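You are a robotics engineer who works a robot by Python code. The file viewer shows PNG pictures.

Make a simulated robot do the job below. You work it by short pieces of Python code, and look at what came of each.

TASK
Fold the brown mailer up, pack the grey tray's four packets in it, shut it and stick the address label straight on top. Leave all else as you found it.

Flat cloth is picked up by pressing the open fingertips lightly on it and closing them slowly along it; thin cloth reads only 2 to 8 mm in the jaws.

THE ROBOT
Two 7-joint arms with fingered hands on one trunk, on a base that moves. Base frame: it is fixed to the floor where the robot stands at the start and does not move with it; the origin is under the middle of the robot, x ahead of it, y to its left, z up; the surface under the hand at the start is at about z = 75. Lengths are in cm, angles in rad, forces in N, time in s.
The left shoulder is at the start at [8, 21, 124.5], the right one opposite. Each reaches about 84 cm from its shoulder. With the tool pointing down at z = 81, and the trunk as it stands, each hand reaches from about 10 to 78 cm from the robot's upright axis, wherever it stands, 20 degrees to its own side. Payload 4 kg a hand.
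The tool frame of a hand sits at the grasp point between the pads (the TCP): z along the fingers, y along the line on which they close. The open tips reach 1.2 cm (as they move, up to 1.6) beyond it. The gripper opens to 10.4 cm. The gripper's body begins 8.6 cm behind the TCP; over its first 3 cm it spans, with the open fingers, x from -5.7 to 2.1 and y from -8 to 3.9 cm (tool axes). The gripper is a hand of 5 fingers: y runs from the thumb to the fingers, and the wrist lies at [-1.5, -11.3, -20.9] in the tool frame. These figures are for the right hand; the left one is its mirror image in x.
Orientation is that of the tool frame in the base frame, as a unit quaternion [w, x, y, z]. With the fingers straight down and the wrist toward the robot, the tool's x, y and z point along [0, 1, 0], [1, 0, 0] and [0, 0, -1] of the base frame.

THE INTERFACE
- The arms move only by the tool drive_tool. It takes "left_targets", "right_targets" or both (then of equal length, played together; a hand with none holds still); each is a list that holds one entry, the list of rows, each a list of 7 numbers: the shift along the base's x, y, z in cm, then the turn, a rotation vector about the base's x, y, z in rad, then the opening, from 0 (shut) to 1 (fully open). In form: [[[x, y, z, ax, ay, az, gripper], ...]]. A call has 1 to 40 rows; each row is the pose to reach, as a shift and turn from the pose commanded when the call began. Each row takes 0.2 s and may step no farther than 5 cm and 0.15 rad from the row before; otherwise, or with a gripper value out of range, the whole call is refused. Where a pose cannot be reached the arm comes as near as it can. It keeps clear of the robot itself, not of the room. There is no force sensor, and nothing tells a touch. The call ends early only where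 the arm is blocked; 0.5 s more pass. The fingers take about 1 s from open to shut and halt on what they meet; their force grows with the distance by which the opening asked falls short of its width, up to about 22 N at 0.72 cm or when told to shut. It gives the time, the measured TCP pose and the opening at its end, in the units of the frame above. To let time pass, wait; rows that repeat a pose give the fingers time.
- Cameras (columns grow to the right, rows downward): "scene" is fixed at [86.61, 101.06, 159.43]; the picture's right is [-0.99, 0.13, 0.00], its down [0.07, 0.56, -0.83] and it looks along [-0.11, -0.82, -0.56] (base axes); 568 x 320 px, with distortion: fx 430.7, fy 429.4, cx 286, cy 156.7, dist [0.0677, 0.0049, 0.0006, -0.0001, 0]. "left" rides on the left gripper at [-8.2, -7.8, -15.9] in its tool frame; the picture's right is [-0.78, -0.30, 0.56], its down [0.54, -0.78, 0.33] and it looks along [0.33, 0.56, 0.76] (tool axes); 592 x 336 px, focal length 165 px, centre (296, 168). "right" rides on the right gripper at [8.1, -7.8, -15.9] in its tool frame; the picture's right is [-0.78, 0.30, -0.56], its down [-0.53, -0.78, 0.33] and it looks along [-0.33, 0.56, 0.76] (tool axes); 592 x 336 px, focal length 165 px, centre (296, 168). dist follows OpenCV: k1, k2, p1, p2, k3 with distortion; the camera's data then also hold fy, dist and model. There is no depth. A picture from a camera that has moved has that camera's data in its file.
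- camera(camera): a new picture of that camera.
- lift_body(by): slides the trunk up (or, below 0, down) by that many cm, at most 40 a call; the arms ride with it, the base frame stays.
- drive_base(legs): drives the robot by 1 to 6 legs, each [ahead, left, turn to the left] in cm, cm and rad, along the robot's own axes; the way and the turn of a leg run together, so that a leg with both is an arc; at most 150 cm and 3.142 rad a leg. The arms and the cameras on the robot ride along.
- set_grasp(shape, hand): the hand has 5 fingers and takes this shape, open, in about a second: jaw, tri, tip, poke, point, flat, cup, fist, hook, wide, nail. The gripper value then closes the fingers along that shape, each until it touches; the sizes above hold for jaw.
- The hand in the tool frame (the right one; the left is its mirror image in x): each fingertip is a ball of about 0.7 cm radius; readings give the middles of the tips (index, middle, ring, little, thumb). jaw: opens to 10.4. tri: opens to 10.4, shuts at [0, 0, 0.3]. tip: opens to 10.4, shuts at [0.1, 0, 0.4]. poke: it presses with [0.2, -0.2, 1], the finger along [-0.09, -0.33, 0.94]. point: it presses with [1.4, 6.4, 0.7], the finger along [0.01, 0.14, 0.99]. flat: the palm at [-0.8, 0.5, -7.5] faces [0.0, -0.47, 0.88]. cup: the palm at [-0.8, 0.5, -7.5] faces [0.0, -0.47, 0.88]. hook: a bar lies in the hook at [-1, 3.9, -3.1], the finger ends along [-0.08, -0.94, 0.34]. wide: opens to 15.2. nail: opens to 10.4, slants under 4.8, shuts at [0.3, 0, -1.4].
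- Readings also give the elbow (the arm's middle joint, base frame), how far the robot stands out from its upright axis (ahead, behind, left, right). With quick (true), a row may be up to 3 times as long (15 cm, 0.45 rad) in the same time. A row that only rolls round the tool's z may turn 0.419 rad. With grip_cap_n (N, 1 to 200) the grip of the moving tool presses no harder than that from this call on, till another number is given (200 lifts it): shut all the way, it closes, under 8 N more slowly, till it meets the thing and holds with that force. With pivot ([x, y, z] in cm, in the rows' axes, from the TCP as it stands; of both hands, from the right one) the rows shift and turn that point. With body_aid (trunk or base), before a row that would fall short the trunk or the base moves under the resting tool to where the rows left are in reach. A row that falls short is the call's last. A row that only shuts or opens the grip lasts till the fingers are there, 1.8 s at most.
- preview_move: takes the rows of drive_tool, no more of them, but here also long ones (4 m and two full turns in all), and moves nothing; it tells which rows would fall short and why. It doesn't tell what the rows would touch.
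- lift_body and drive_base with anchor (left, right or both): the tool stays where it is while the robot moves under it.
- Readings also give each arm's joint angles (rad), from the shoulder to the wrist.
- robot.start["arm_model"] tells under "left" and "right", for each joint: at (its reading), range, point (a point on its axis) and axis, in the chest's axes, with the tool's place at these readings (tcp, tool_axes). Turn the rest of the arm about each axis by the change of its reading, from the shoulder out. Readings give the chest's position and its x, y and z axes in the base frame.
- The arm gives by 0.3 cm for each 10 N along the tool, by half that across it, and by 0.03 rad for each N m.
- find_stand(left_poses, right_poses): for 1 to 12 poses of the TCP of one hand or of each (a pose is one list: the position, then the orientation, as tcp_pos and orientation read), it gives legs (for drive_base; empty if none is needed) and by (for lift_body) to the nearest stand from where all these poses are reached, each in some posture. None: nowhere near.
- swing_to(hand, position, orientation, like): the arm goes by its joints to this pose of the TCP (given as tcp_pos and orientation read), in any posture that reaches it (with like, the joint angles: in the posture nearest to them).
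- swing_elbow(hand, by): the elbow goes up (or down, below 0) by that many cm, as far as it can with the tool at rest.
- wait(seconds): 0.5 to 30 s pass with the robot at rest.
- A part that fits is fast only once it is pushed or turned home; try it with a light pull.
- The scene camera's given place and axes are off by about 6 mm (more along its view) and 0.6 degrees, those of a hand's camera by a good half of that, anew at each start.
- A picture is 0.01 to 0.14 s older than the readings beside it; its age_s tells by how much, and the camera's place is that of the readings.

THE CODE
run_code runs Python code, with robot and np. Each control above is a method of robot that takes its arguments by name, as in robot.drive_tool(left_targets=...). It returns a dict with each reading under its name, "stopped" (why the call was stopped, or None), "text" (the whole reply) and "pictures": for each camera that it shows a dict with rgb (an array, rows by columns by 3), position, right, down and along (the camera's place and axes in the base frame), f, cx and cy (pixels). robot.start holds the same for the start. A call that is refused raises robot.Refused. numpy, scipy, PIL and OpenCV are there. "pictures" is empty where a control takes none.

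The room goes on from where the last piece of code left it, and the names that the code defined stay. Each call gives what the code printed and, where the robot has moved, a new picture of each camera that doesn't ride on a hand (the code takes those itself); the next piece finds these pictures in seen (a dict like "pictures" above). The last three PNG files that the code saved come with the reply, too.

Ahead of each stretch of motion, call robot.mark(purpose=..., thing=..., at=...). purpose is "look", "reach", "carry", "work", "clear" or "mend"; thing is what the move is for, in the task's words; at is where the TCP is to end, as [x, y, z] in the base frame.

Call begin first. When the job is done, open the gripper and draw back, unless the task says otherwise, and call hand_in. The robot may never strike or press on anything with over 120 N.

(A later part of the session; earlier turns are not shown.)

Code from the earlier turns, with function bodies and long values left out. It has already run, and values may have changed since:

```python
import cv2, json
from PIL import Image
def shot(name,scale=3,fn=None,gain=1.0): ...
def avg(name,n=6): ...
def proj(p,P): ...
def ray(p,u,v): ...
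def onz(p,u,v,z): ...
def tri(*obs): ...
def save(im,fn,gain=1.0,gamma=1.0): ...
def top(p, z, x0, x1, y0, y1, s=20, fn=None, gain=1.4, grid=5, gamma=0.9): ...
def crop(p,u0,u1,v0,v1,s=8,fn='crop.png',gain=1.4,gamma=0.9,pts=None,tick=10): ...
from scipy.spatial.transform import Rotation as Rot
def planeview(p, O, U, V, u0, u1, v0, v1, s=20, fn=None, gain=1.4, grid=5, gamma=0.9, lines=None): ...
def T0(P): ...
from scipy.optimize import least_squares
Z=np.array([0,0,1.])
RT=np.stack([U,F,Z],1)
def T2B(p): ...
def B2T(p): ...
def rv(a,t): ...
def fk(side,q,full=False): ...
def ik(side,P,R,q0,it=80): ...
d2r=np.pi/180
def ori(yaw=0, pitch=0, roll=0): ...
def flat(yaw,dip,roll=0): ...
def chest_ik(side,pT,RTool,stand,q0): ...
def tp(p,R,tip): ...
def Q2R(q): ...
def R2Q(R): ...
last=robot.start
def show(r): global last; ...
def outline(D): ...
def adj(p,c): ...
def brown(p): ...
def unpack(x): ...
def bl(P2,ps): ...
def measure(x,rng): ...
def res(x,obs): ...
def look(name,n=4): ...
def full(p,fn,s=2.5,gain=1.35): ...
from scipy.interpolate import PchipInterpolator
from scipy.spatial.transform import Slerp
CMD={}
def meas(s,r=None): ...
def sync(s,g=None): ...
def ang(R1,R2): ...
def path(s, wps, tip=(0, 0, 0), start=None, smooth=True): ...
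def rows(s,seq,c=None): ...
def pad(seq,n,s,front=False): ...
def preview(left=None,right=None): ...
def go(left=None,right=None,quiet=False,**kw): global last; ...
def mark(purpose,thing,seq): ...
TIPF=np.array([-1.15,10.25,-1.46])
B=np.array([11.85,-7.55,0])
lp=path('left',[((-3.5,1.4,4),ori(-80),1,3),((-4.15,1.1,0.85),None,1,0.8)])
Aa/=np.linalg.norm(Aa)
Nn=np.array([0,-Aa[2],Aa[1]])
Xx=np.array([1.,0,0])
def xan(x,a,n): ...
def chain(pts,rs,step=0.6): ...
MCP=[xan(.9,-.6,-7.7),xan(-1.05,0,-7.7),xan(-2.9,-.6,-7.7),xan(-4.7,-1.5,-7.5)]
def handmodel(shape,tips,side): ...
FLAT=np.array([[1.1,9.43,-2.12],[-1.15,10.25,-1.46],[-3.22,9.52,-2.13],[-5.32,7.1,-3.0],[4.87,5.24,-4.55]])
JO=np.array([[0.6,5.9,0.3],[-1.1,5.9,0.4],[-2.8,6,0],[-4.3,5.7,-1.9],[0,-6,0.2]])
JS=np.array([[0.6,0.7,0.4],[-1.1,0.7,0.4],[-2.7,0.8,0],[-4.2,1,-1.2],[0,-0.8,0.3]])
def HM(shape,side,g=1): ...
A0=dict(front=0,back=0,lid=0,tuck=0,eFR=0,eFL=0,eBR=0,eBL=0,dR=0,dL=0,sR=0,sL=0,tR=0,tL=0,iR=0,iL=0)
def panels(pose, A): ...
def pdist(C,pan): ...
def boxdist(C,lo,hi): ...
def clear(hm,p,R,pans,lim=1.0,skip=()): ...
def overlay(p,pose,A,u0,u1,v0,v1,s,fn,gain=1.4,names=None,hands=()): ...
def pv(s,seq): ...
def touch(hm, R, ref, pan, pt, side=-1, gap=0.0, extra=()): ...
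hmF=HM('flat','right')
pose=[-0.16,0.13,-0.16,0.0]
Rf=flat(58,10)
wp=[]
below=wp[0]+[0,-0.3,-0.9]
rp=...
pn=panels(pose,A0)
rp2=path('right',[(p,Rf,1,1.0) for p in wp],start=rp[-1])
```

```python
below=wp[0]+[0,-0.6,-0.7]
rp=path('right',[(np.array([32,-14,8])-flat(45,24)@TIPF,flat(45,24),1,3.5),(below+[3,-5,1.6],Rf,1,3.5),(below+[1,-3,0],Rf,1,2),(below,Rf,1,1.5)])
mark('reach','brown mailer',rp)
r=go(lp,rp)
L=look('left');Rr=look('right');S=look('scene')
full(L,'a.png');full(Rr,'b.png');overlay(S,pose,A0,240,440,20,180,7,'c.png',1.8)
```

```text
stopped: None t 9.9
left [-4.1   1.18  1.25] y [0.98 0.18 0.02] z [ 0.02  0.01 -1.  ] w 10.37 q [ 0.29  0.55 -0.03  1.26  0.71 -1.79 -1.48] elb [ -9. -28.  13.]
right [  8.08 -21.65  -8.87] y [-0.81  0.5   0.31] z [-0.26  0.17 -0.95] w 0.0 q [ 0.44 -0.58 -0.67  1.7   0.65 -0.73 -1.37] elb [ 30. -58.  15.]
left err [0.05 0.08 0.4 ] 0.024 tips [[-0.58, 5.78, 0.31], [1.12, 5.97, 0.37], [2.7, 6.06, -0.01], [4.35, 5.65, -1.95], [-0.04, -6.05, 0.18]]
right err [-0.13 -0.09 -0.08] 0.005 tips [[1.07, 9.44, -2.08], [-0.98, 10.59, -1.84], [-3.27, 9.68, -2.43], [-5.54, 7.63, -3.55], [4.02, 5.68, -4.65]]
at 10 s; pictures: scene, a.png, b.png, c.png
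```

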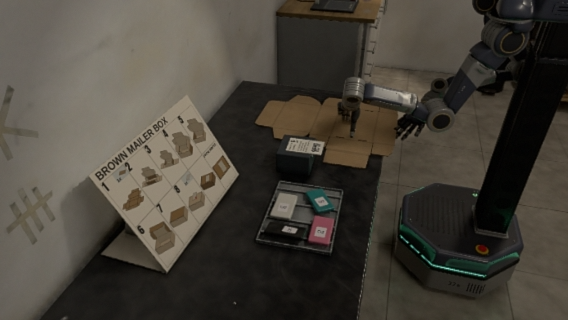

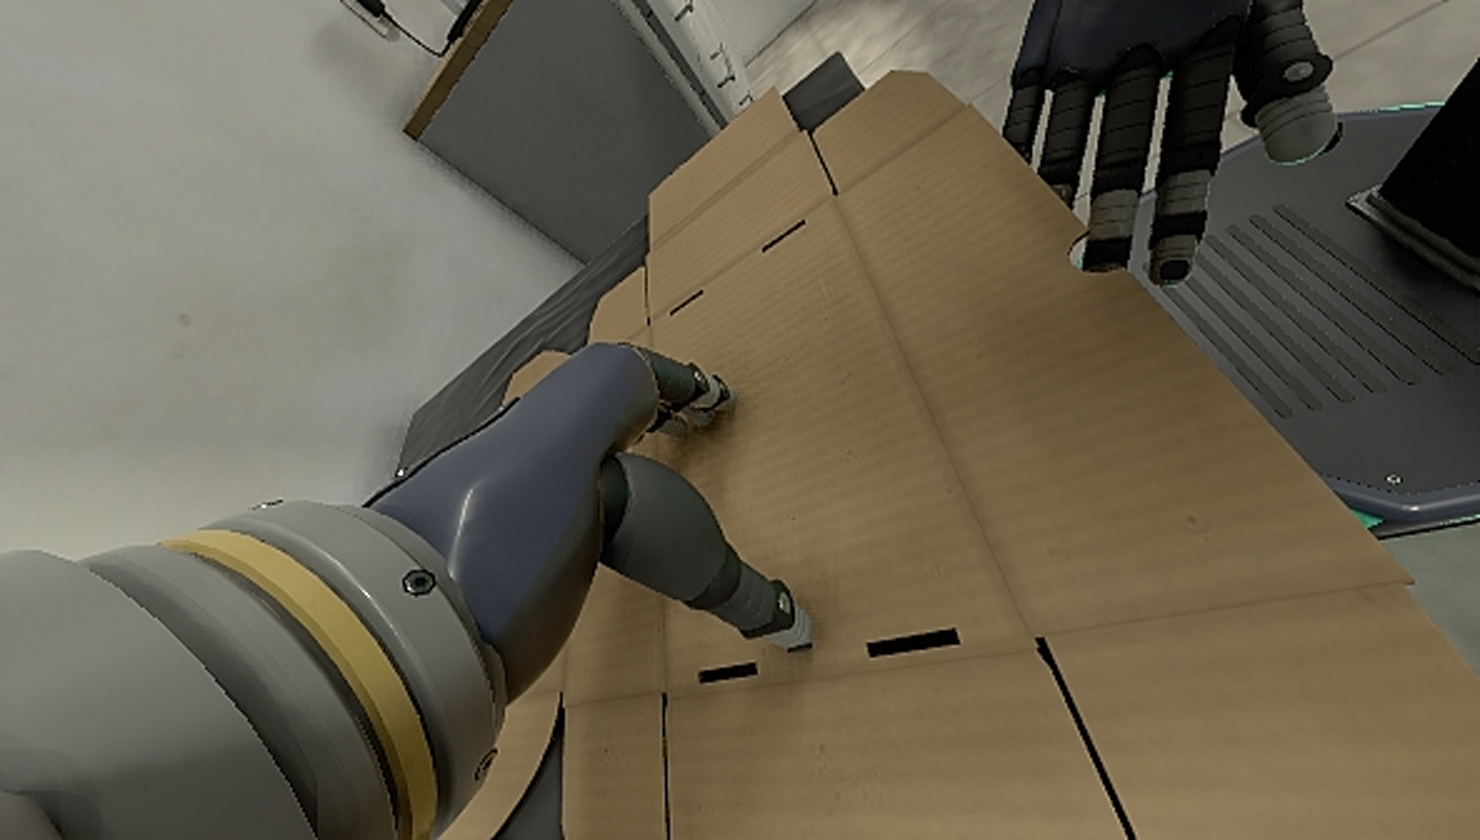

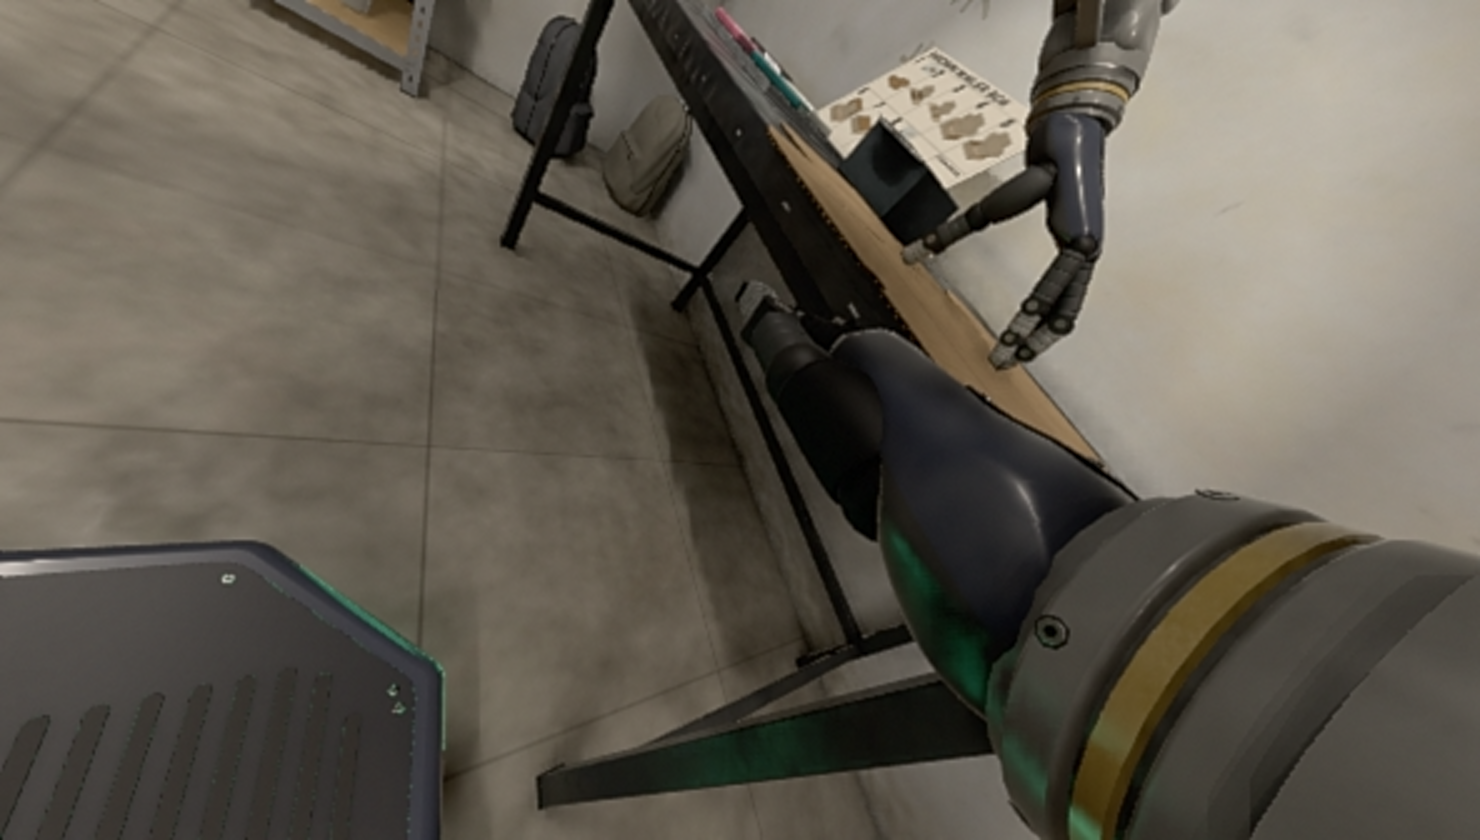

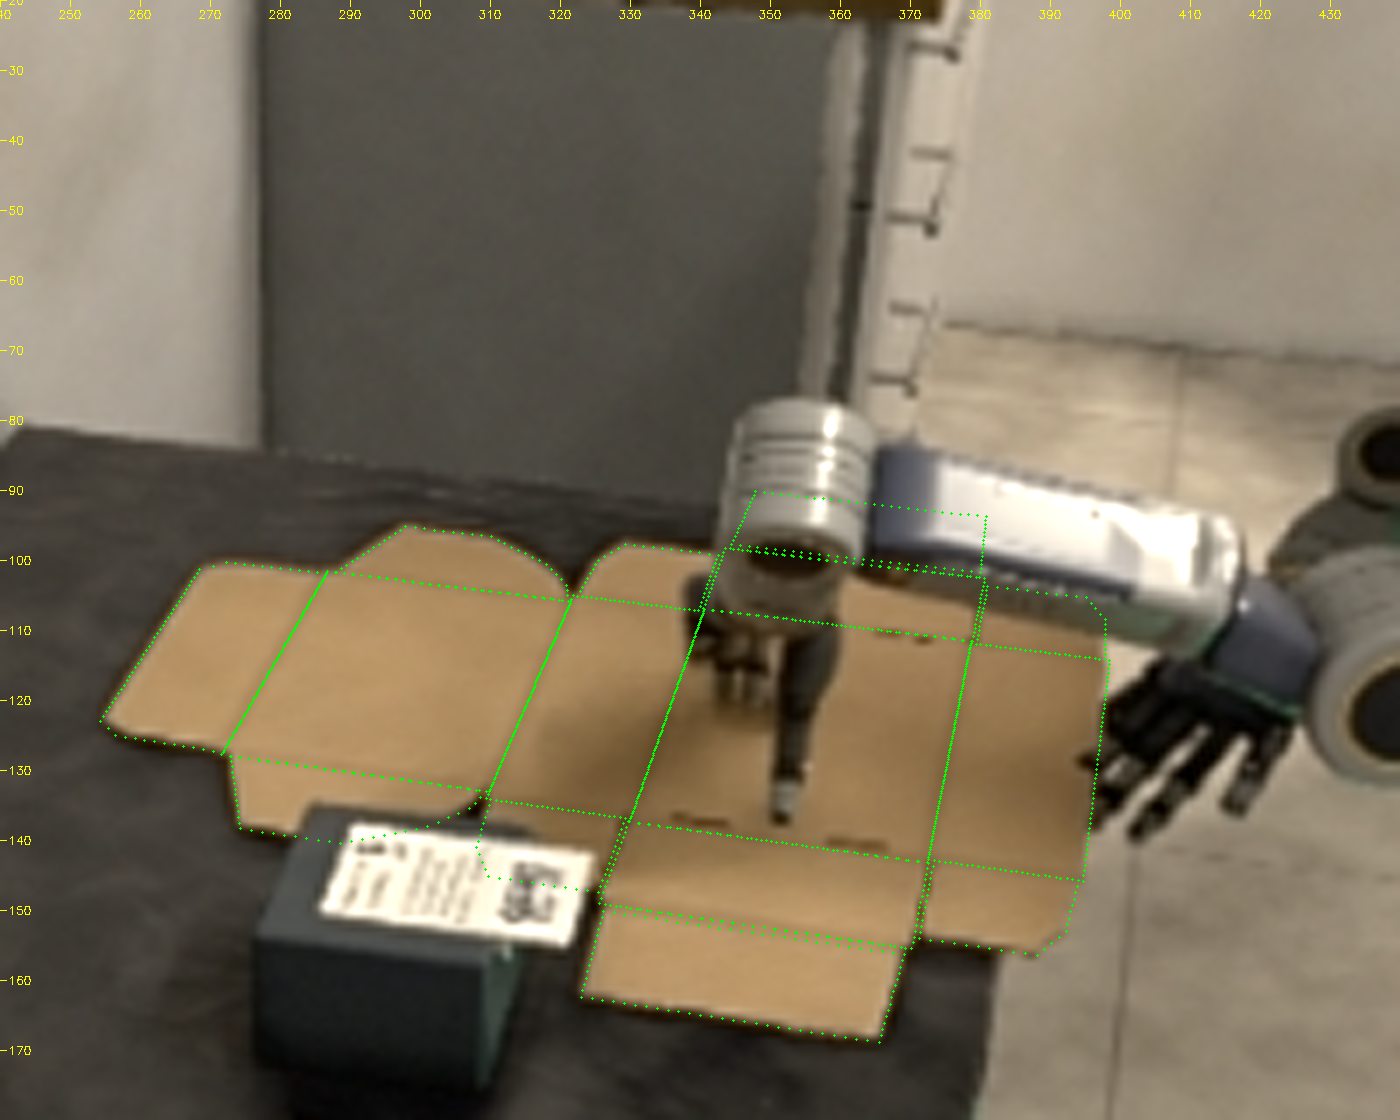

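```python
FLAT=np.array(last['right_fingertips']);TIPF=FLAT[1].copy();hmF=HM('flat','right');wp=[]
for a,r_ in[(0,6.4),(20,6.4),(45,5.8),(70,5.6),(90,5.6),(112,5.6)]:
    pn=panels(pose,{**A0,'front':a});p=touch(hmF,Rf,FLAT[2],pn['front'],(3,-7.7-r_));wp.append(p)
rp=path('right',[(p,Rf,1,1.2) for p in wp[1:]])
print(len(rp),pv('right',rp))
mark('work','brown mailer',rp)
r=go(None,rp)
def views3(A,gain=1.4):
    global L,Rr,S
    L=look('left');Rr=look('right');S=look('scene')
    overlay(L,pose,A,100,592,0,336,3,'a.png');overlay(Rr,pose,A,0,492,0,336,3,'b.png');overlay(S,pose,A,270,450,20,180,7,'c.png',1.8)
views3({**A0,'front':112})
```

```text
12 every row is in reach
stopped: None t 12.8
left [-4.09  1.31  1.3 ] y [0.98 0.18 0.02] z [ 0.02  0.01 -1.  ] w 9.67 q [ 0.29  0.56 -0.04  1.26  0.7  -1.79 -1.47] elb [ -9. -28.  13.]
right [  7.88 -14.23   0.5 ] y [-0.81  0.5   0.31] z [-0.26  0.17 -0.95] w 0.0 q [ 0.61 -0.28 -1.    1.86  0.43 -0.98 -0.86] elb [ 33. -50.  11.]
left err [0.06 0.21 0.45] 0.024 tips [[-0.58, 5.78, 0.31], [1.12, 5.97, 0.37], [2.7, 6.06, -0.01], [4.35, 5.65, -1.95], [-0.13, -5.66, 0.25]]
right err [-0.37 -0.27  0.11] 0.01 tips [[1.07, 9.44, -2.08], [-0.98, 10.59, -1.84], [-3.27, 9.68, -2.43], [-5.49, 7.85, -3.87], [4.02, 5.68, -4.65]]
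at 13 s; pictures: scene, a.png, b.png, c.png
```

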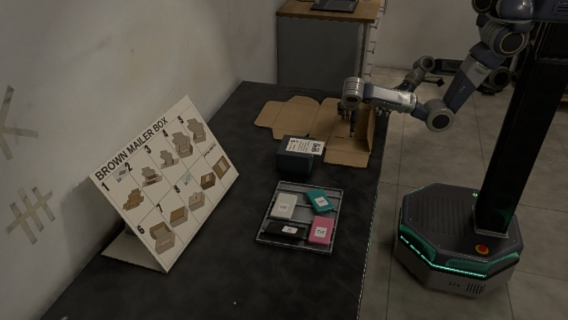

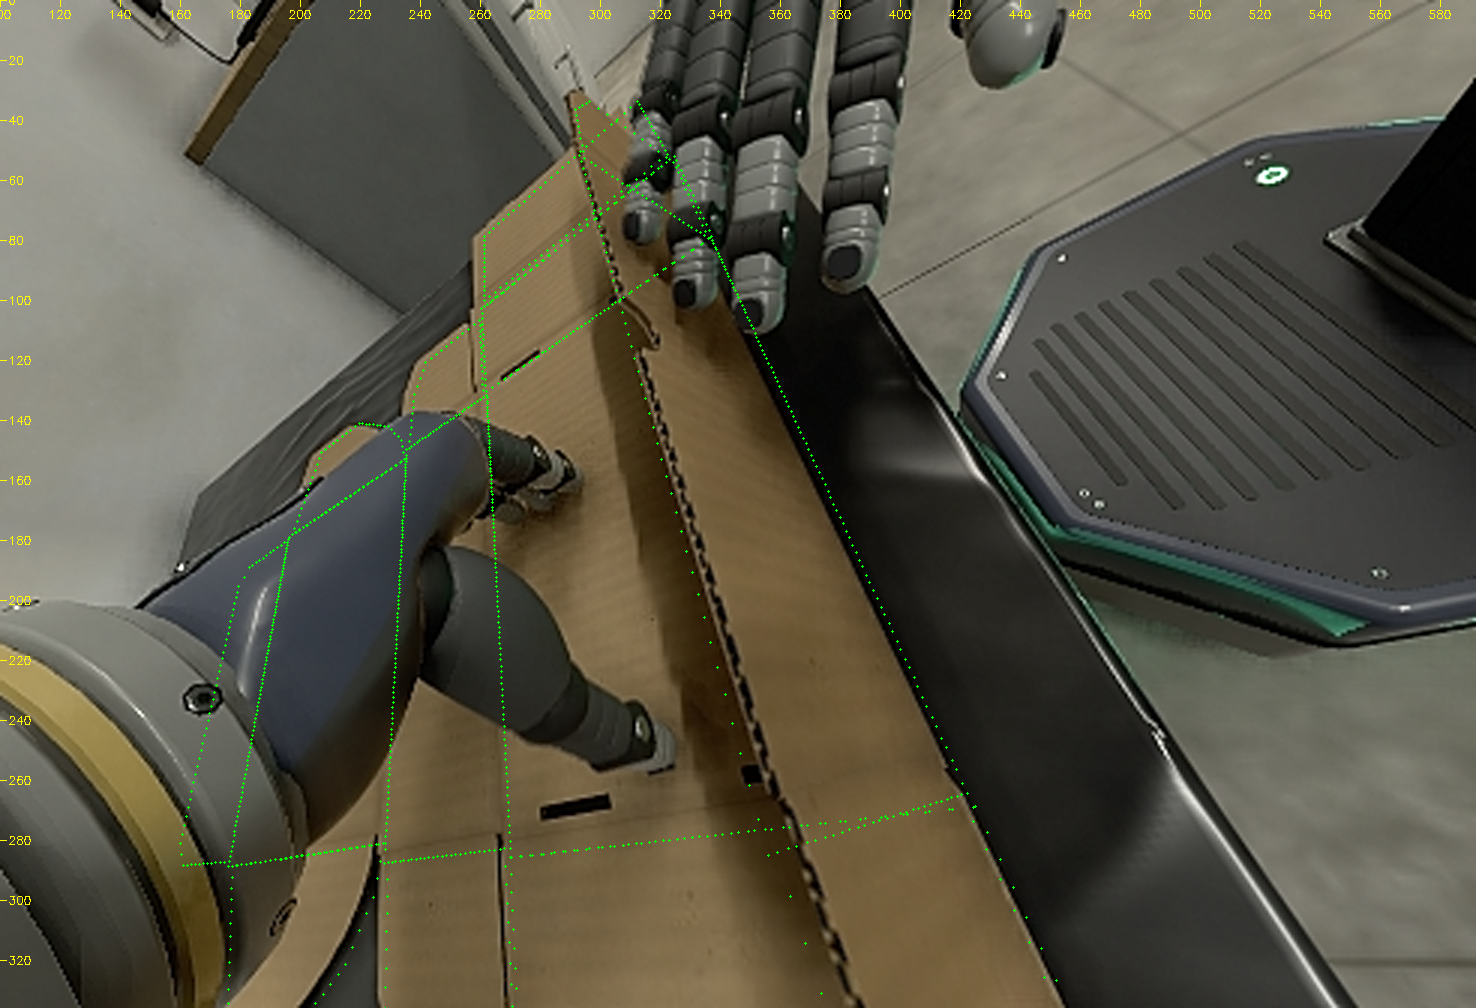

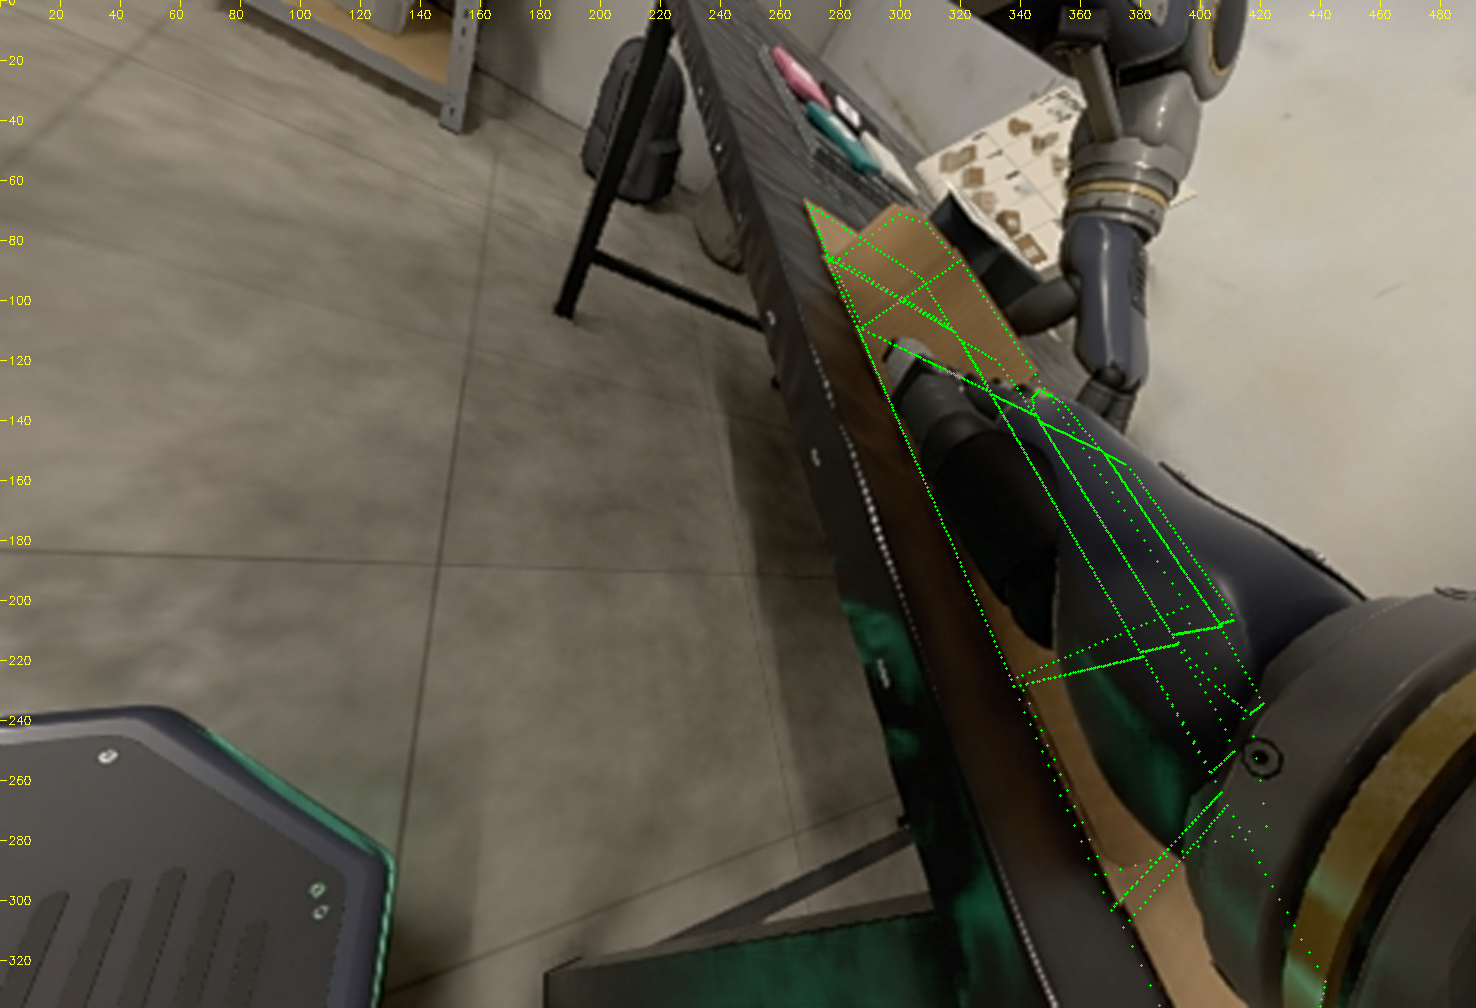

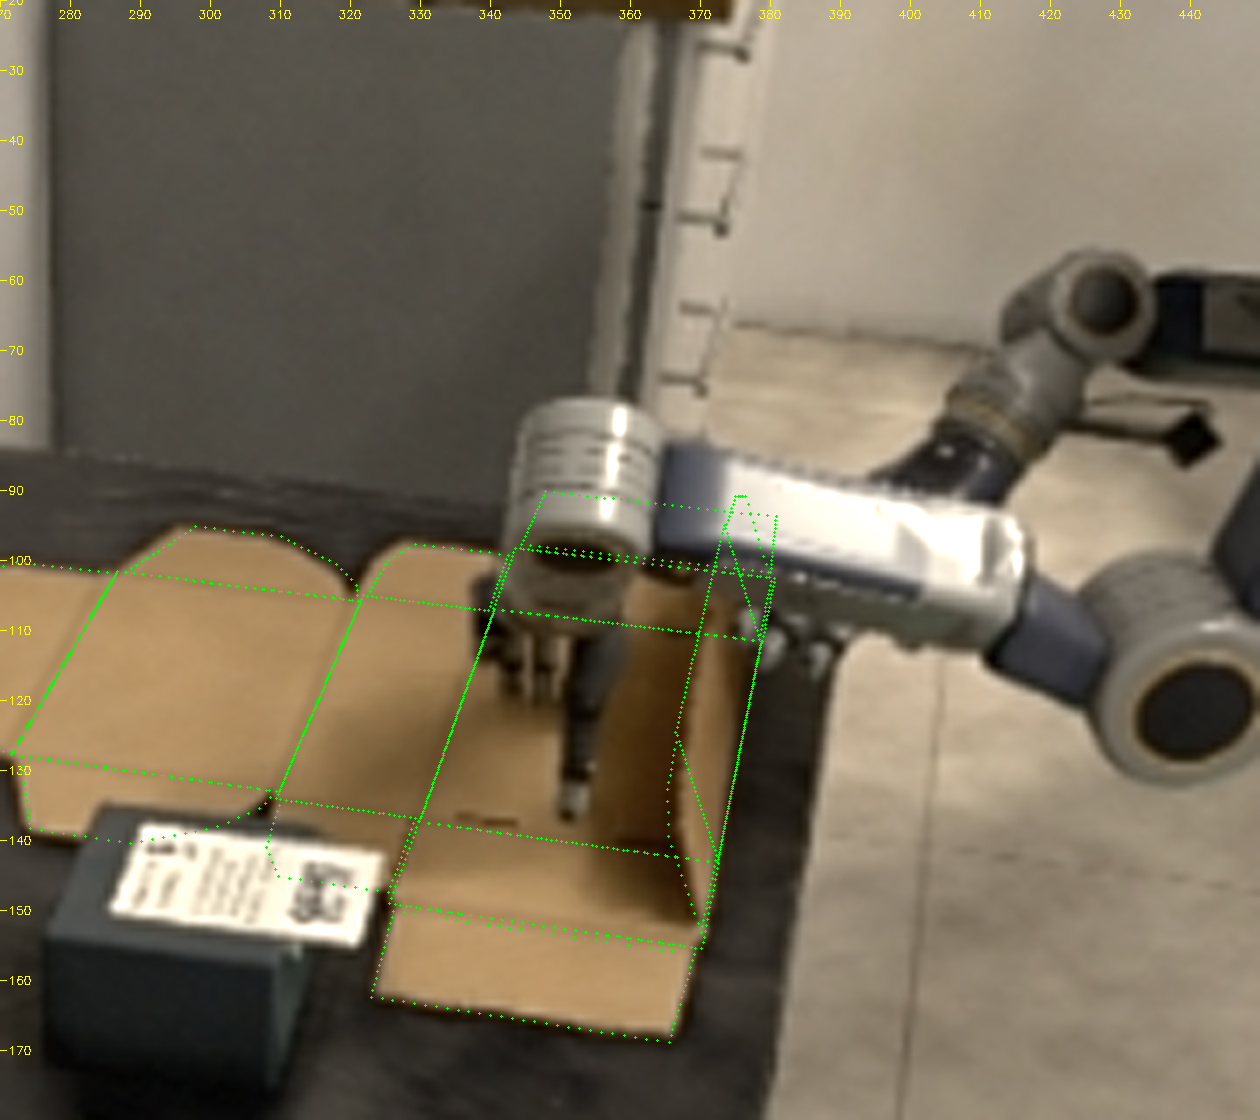

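```python
p=CMD['right'][0]
rp=path('right',[(p+[1,-3,0.2],None,1,1.2),(p+[2.5,-6,0],None,1,2)])
mark('clear','brown mailer',rp)
r=go(None,rp)
views3({**A0,'front':80})
```

```text
stopped: None t 14.9
left [-4.06  1.43  1.22] y [0.98 0.18 0.02] z [ 0.02  0.01 -1.  ] w 9.38 q [ 0.29  0.56 -0.04  1.26  0.71 -1.79 -1.47] elb [ -9. -28.  13.]
right [ 10.81 -20.13   0.31] y [-0.81  0.5   0.31] z [-0.26  0.17 -0.95] w 0.0 q [ 0.44 -0.57 -0.69  2.02  0.48 -1.   -1.12] elb [ 30. -58.  15.]
left err [0.09 0.33 0.37] 0.024 tips [[-0.58, 5.78, 0.31], [1.11, 5.93, 0.46], [2.7, 6.06, -0.01], [4.35, 5.65, -1.95], [0.04, -5.59, 0.08]]
right err [ 0.05 -0.17 -0.08] 0.005 tips [[1.19, 9.34, -2.09], [-0.98, 10.59, -1.84], [-3.27, 9.68, -2.43], [-5.55, 7.35, -3.49], [4.02, 5.68, -4.65]]
at 15 s; pictures: scene, a.png, b.png, c.png
```

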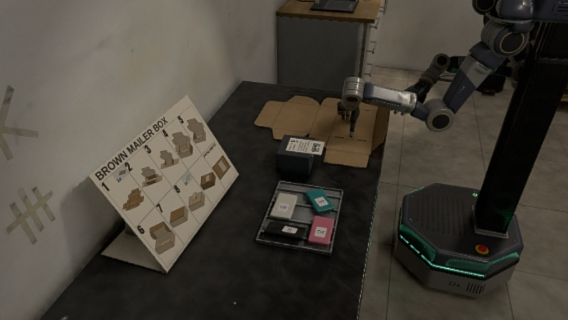

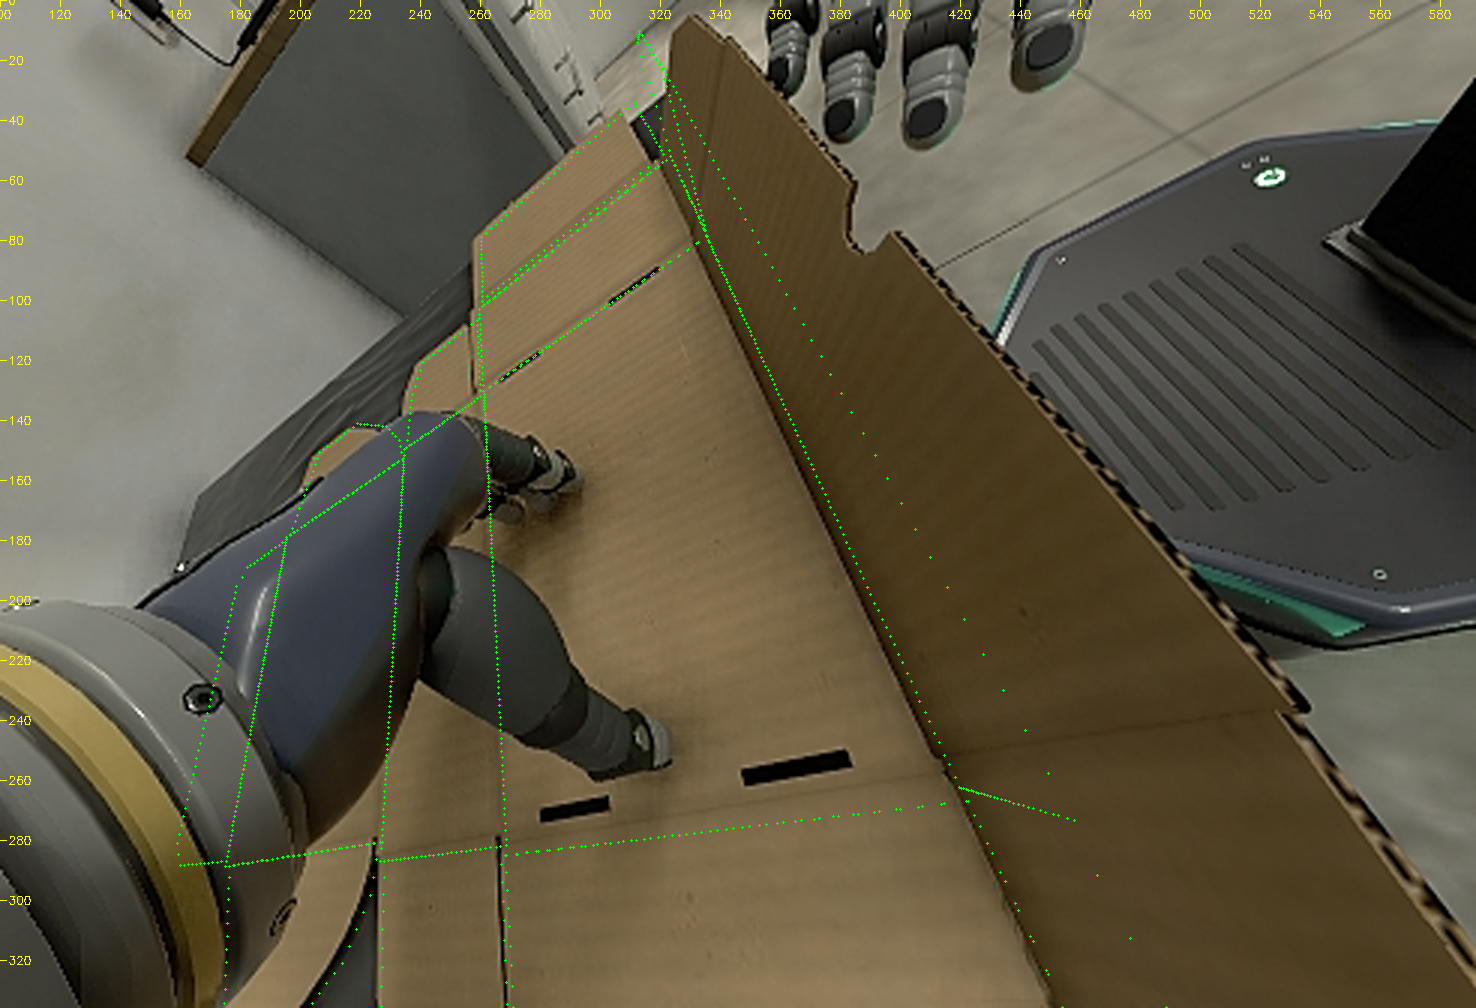

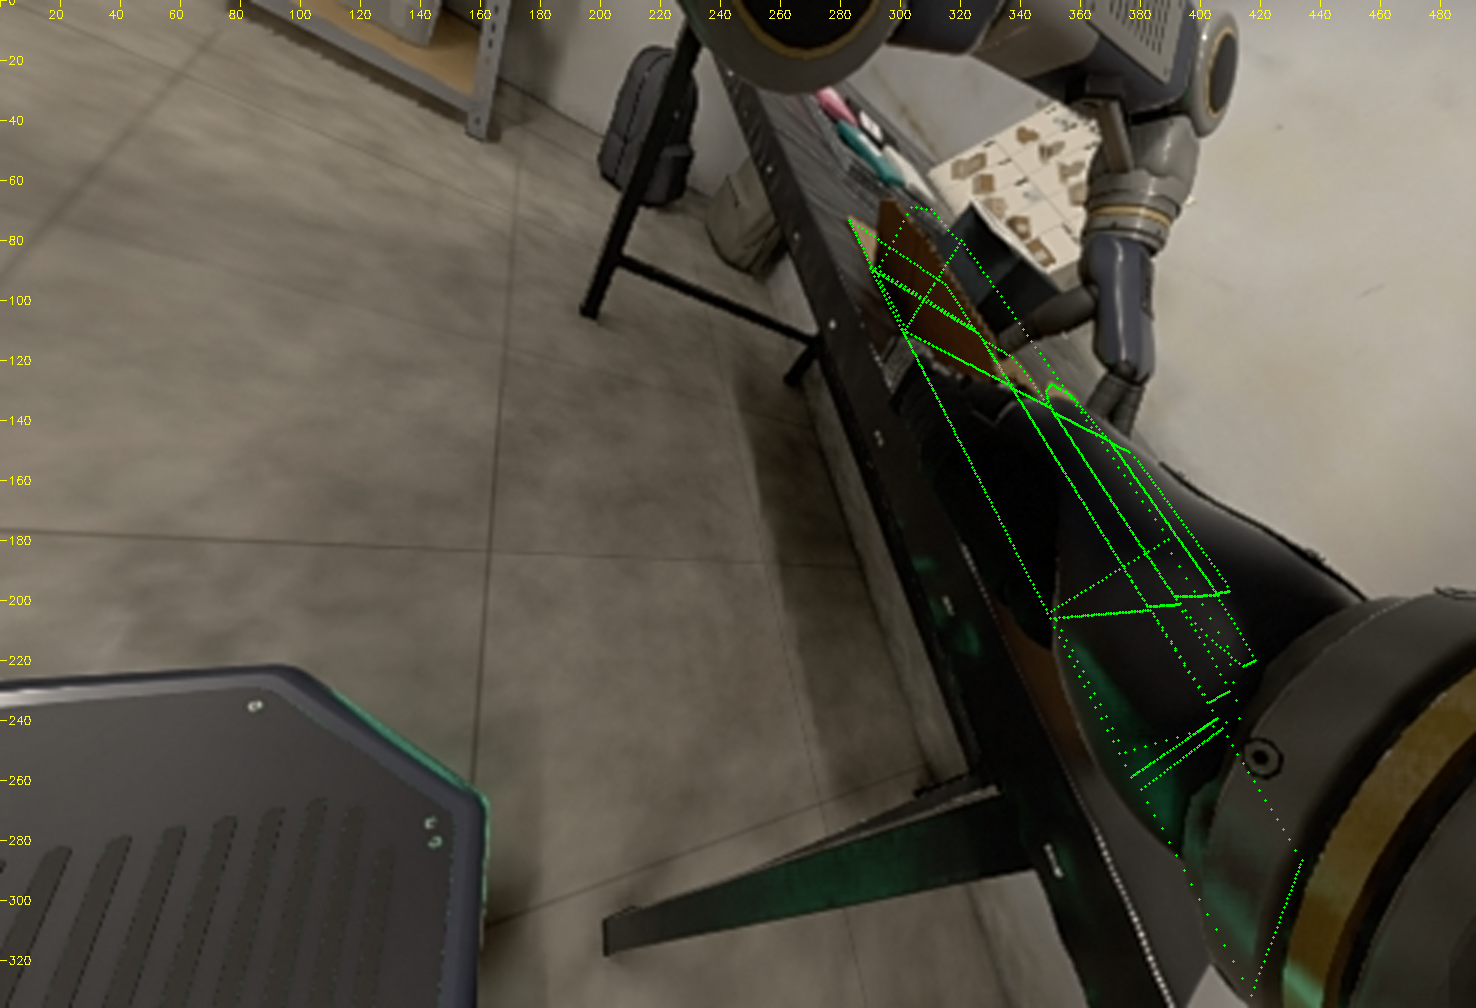

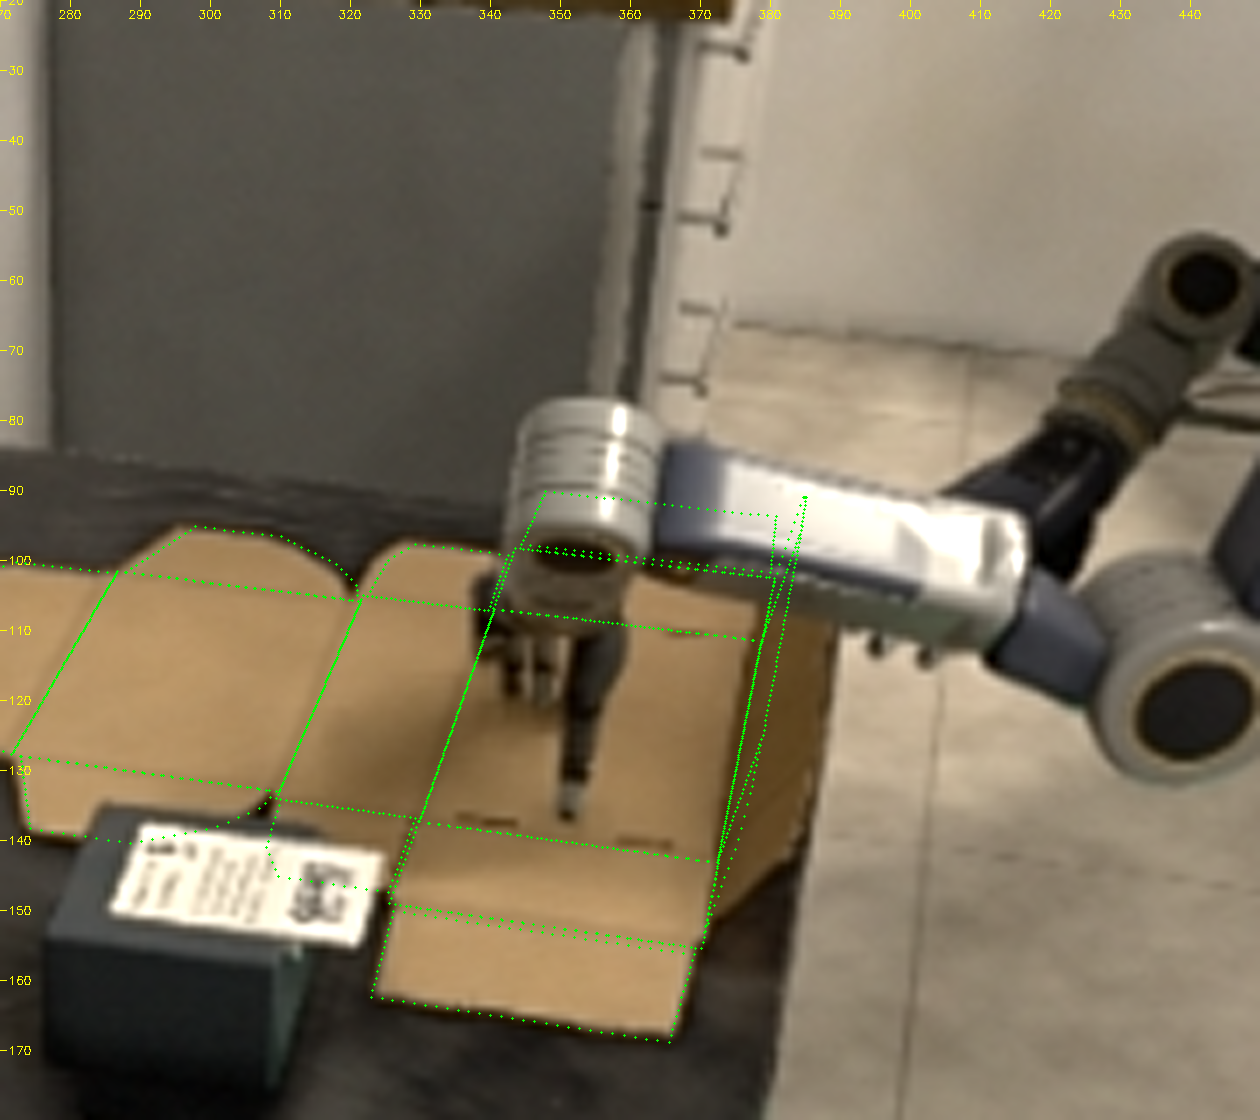

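```python
def mpt(pose,A,name,uv):
    R,t,_=panels(pose,A)[name];return T2B(R@np.array([*uv,0.])+t)
def fit(obs,pose,A,free,fp=(0,1,2)):
    # obs: (picture, panel, blank xy, pixel)
    def un(x):
        p=list(pose)
        for i,k in enumerate(fp):p[k]=x[i]
        return p,{**A,**dict(zip(free,x[len(fp):]))}
    def rs(x):
        p,a=un(x);return np.concatenate([proj(c,mpt(p,a,n,q))-np.array(px) for c,n,q,px in obs])
    s=least_squares(rs,[pose[k] for k in fp]+[A[k] for k in free]);p,a=un(s.x)
    print('pose',np.round(p,2),{k:round(a[k],1) for k in free},'res',s.fun.round(1));return p,a
obs=[(L,'front',(-11.8,-15.43),(536,237)),(L,'front',(11.8,-15.43),(343,12)),(L,'base',(-11.47,-4.05),(365.5,256)),(L,'base',(-11.47,4.05),(291.5,269.5)),(L,'base',(11.47,-4.05),(311,95)),(L,'base',(11.47,4.05),(273,121.5))]
pose,A=fit(obs,pose,{**A0,'front':60},['front'],fp=(0,1,2,3))
print(clear(hmF,*meas('right'),panels(pose,A),3))
crop(L,320,440,0,90,s=10,fn='a.png');crop(Rr,280,380,50,150,s=10,fn='b.png');
```

```text
pose [0.39 0.46 0.78 0.06] {'front': np.float64(55.7)} res [-0.1 -0.4  0.1 -0.8 -0.5  0.6  0.2  0.5  0.5  0.3  0.5  0.7]
['front-little -0.0', 'eFR-little 2.3']
at 15 s; pictures: a.png, b.png
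```

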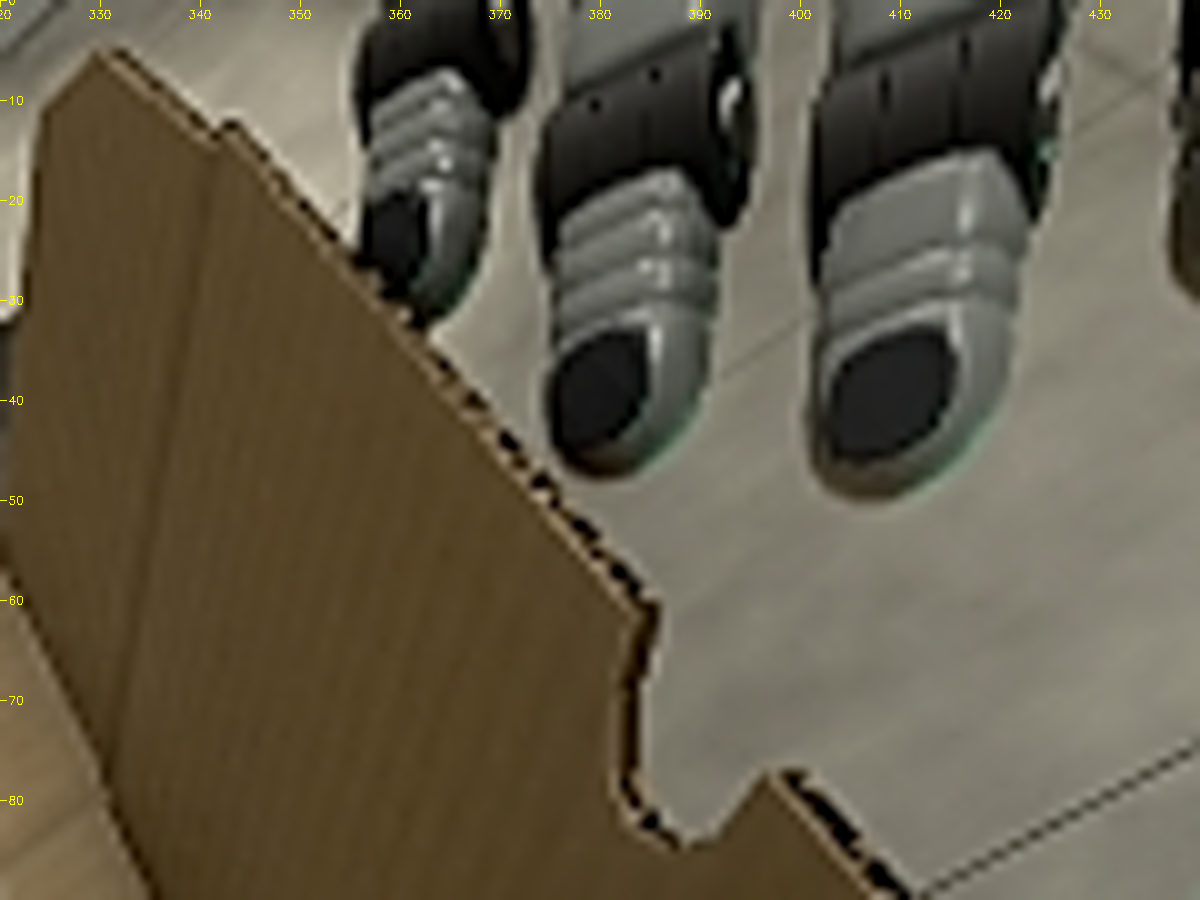

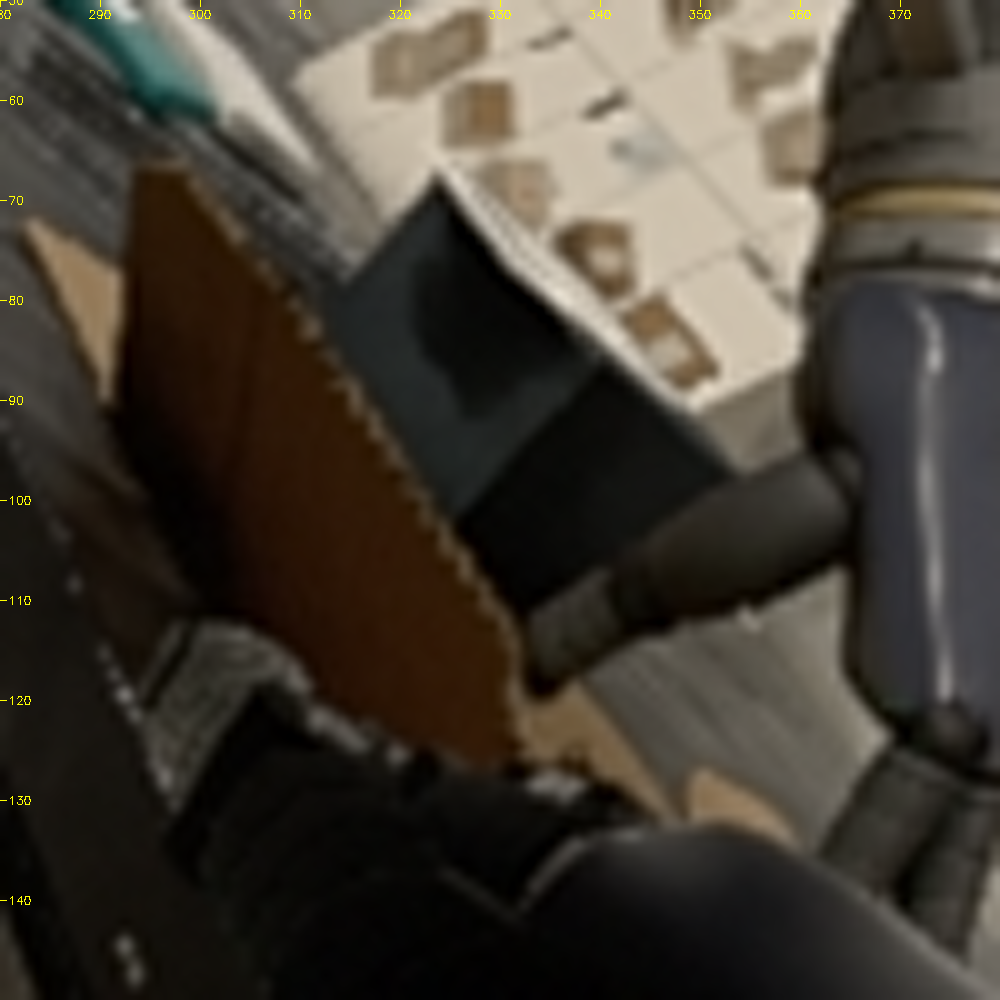

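```python
p=CMD['right'][0]
rp=path('right',[(p+[0,-2.2,-1.0],None,1,1.0)])
mark('clear','brown mailer',rp)
r=go(None,rp)
views3(A)
```

```text
stopped: None t 17.1
left [-4.09  1.42  1.23] y [0.98 0.17 0.02] z [ 0.02  0.01 -1.  ] w 9.4 q [ 0.29  0.56 -0.04  1.25  0.7  -1.79 -1.48] elb [ -9. -27.  13.]
right [ 10.76 -22.18  -0.45] y [-0.81  0.5   0.31] z [-0.26  0.17 -0.95] w 0.0 q [ 0.4  -0.66 -0.64  2.03  0.5  -0.95 -1.21] elb [ 30. -60.  17.]
left err [0.06 0.32 0.38] 0.023 tips [[-0.58, 5.78, 0.31], [1.11, 5.93, 0.46], [2.7, 6.06, -0.01], [4.35, 5.65, -1.95], [-0.18, -5.58, 0.2]]
right err [ 0.   -0.01  0.16] 0.004 tips [[1.23, 9.35, -2.09], [-0.98, 10.59, -1.84], [-3.27, 9.68, -2.43], [-5.53, 7.62, -3.61], [4.02, 5.68, -4.65]]
at 18 s; pictures: scene, a.png, b.png, c.png
```

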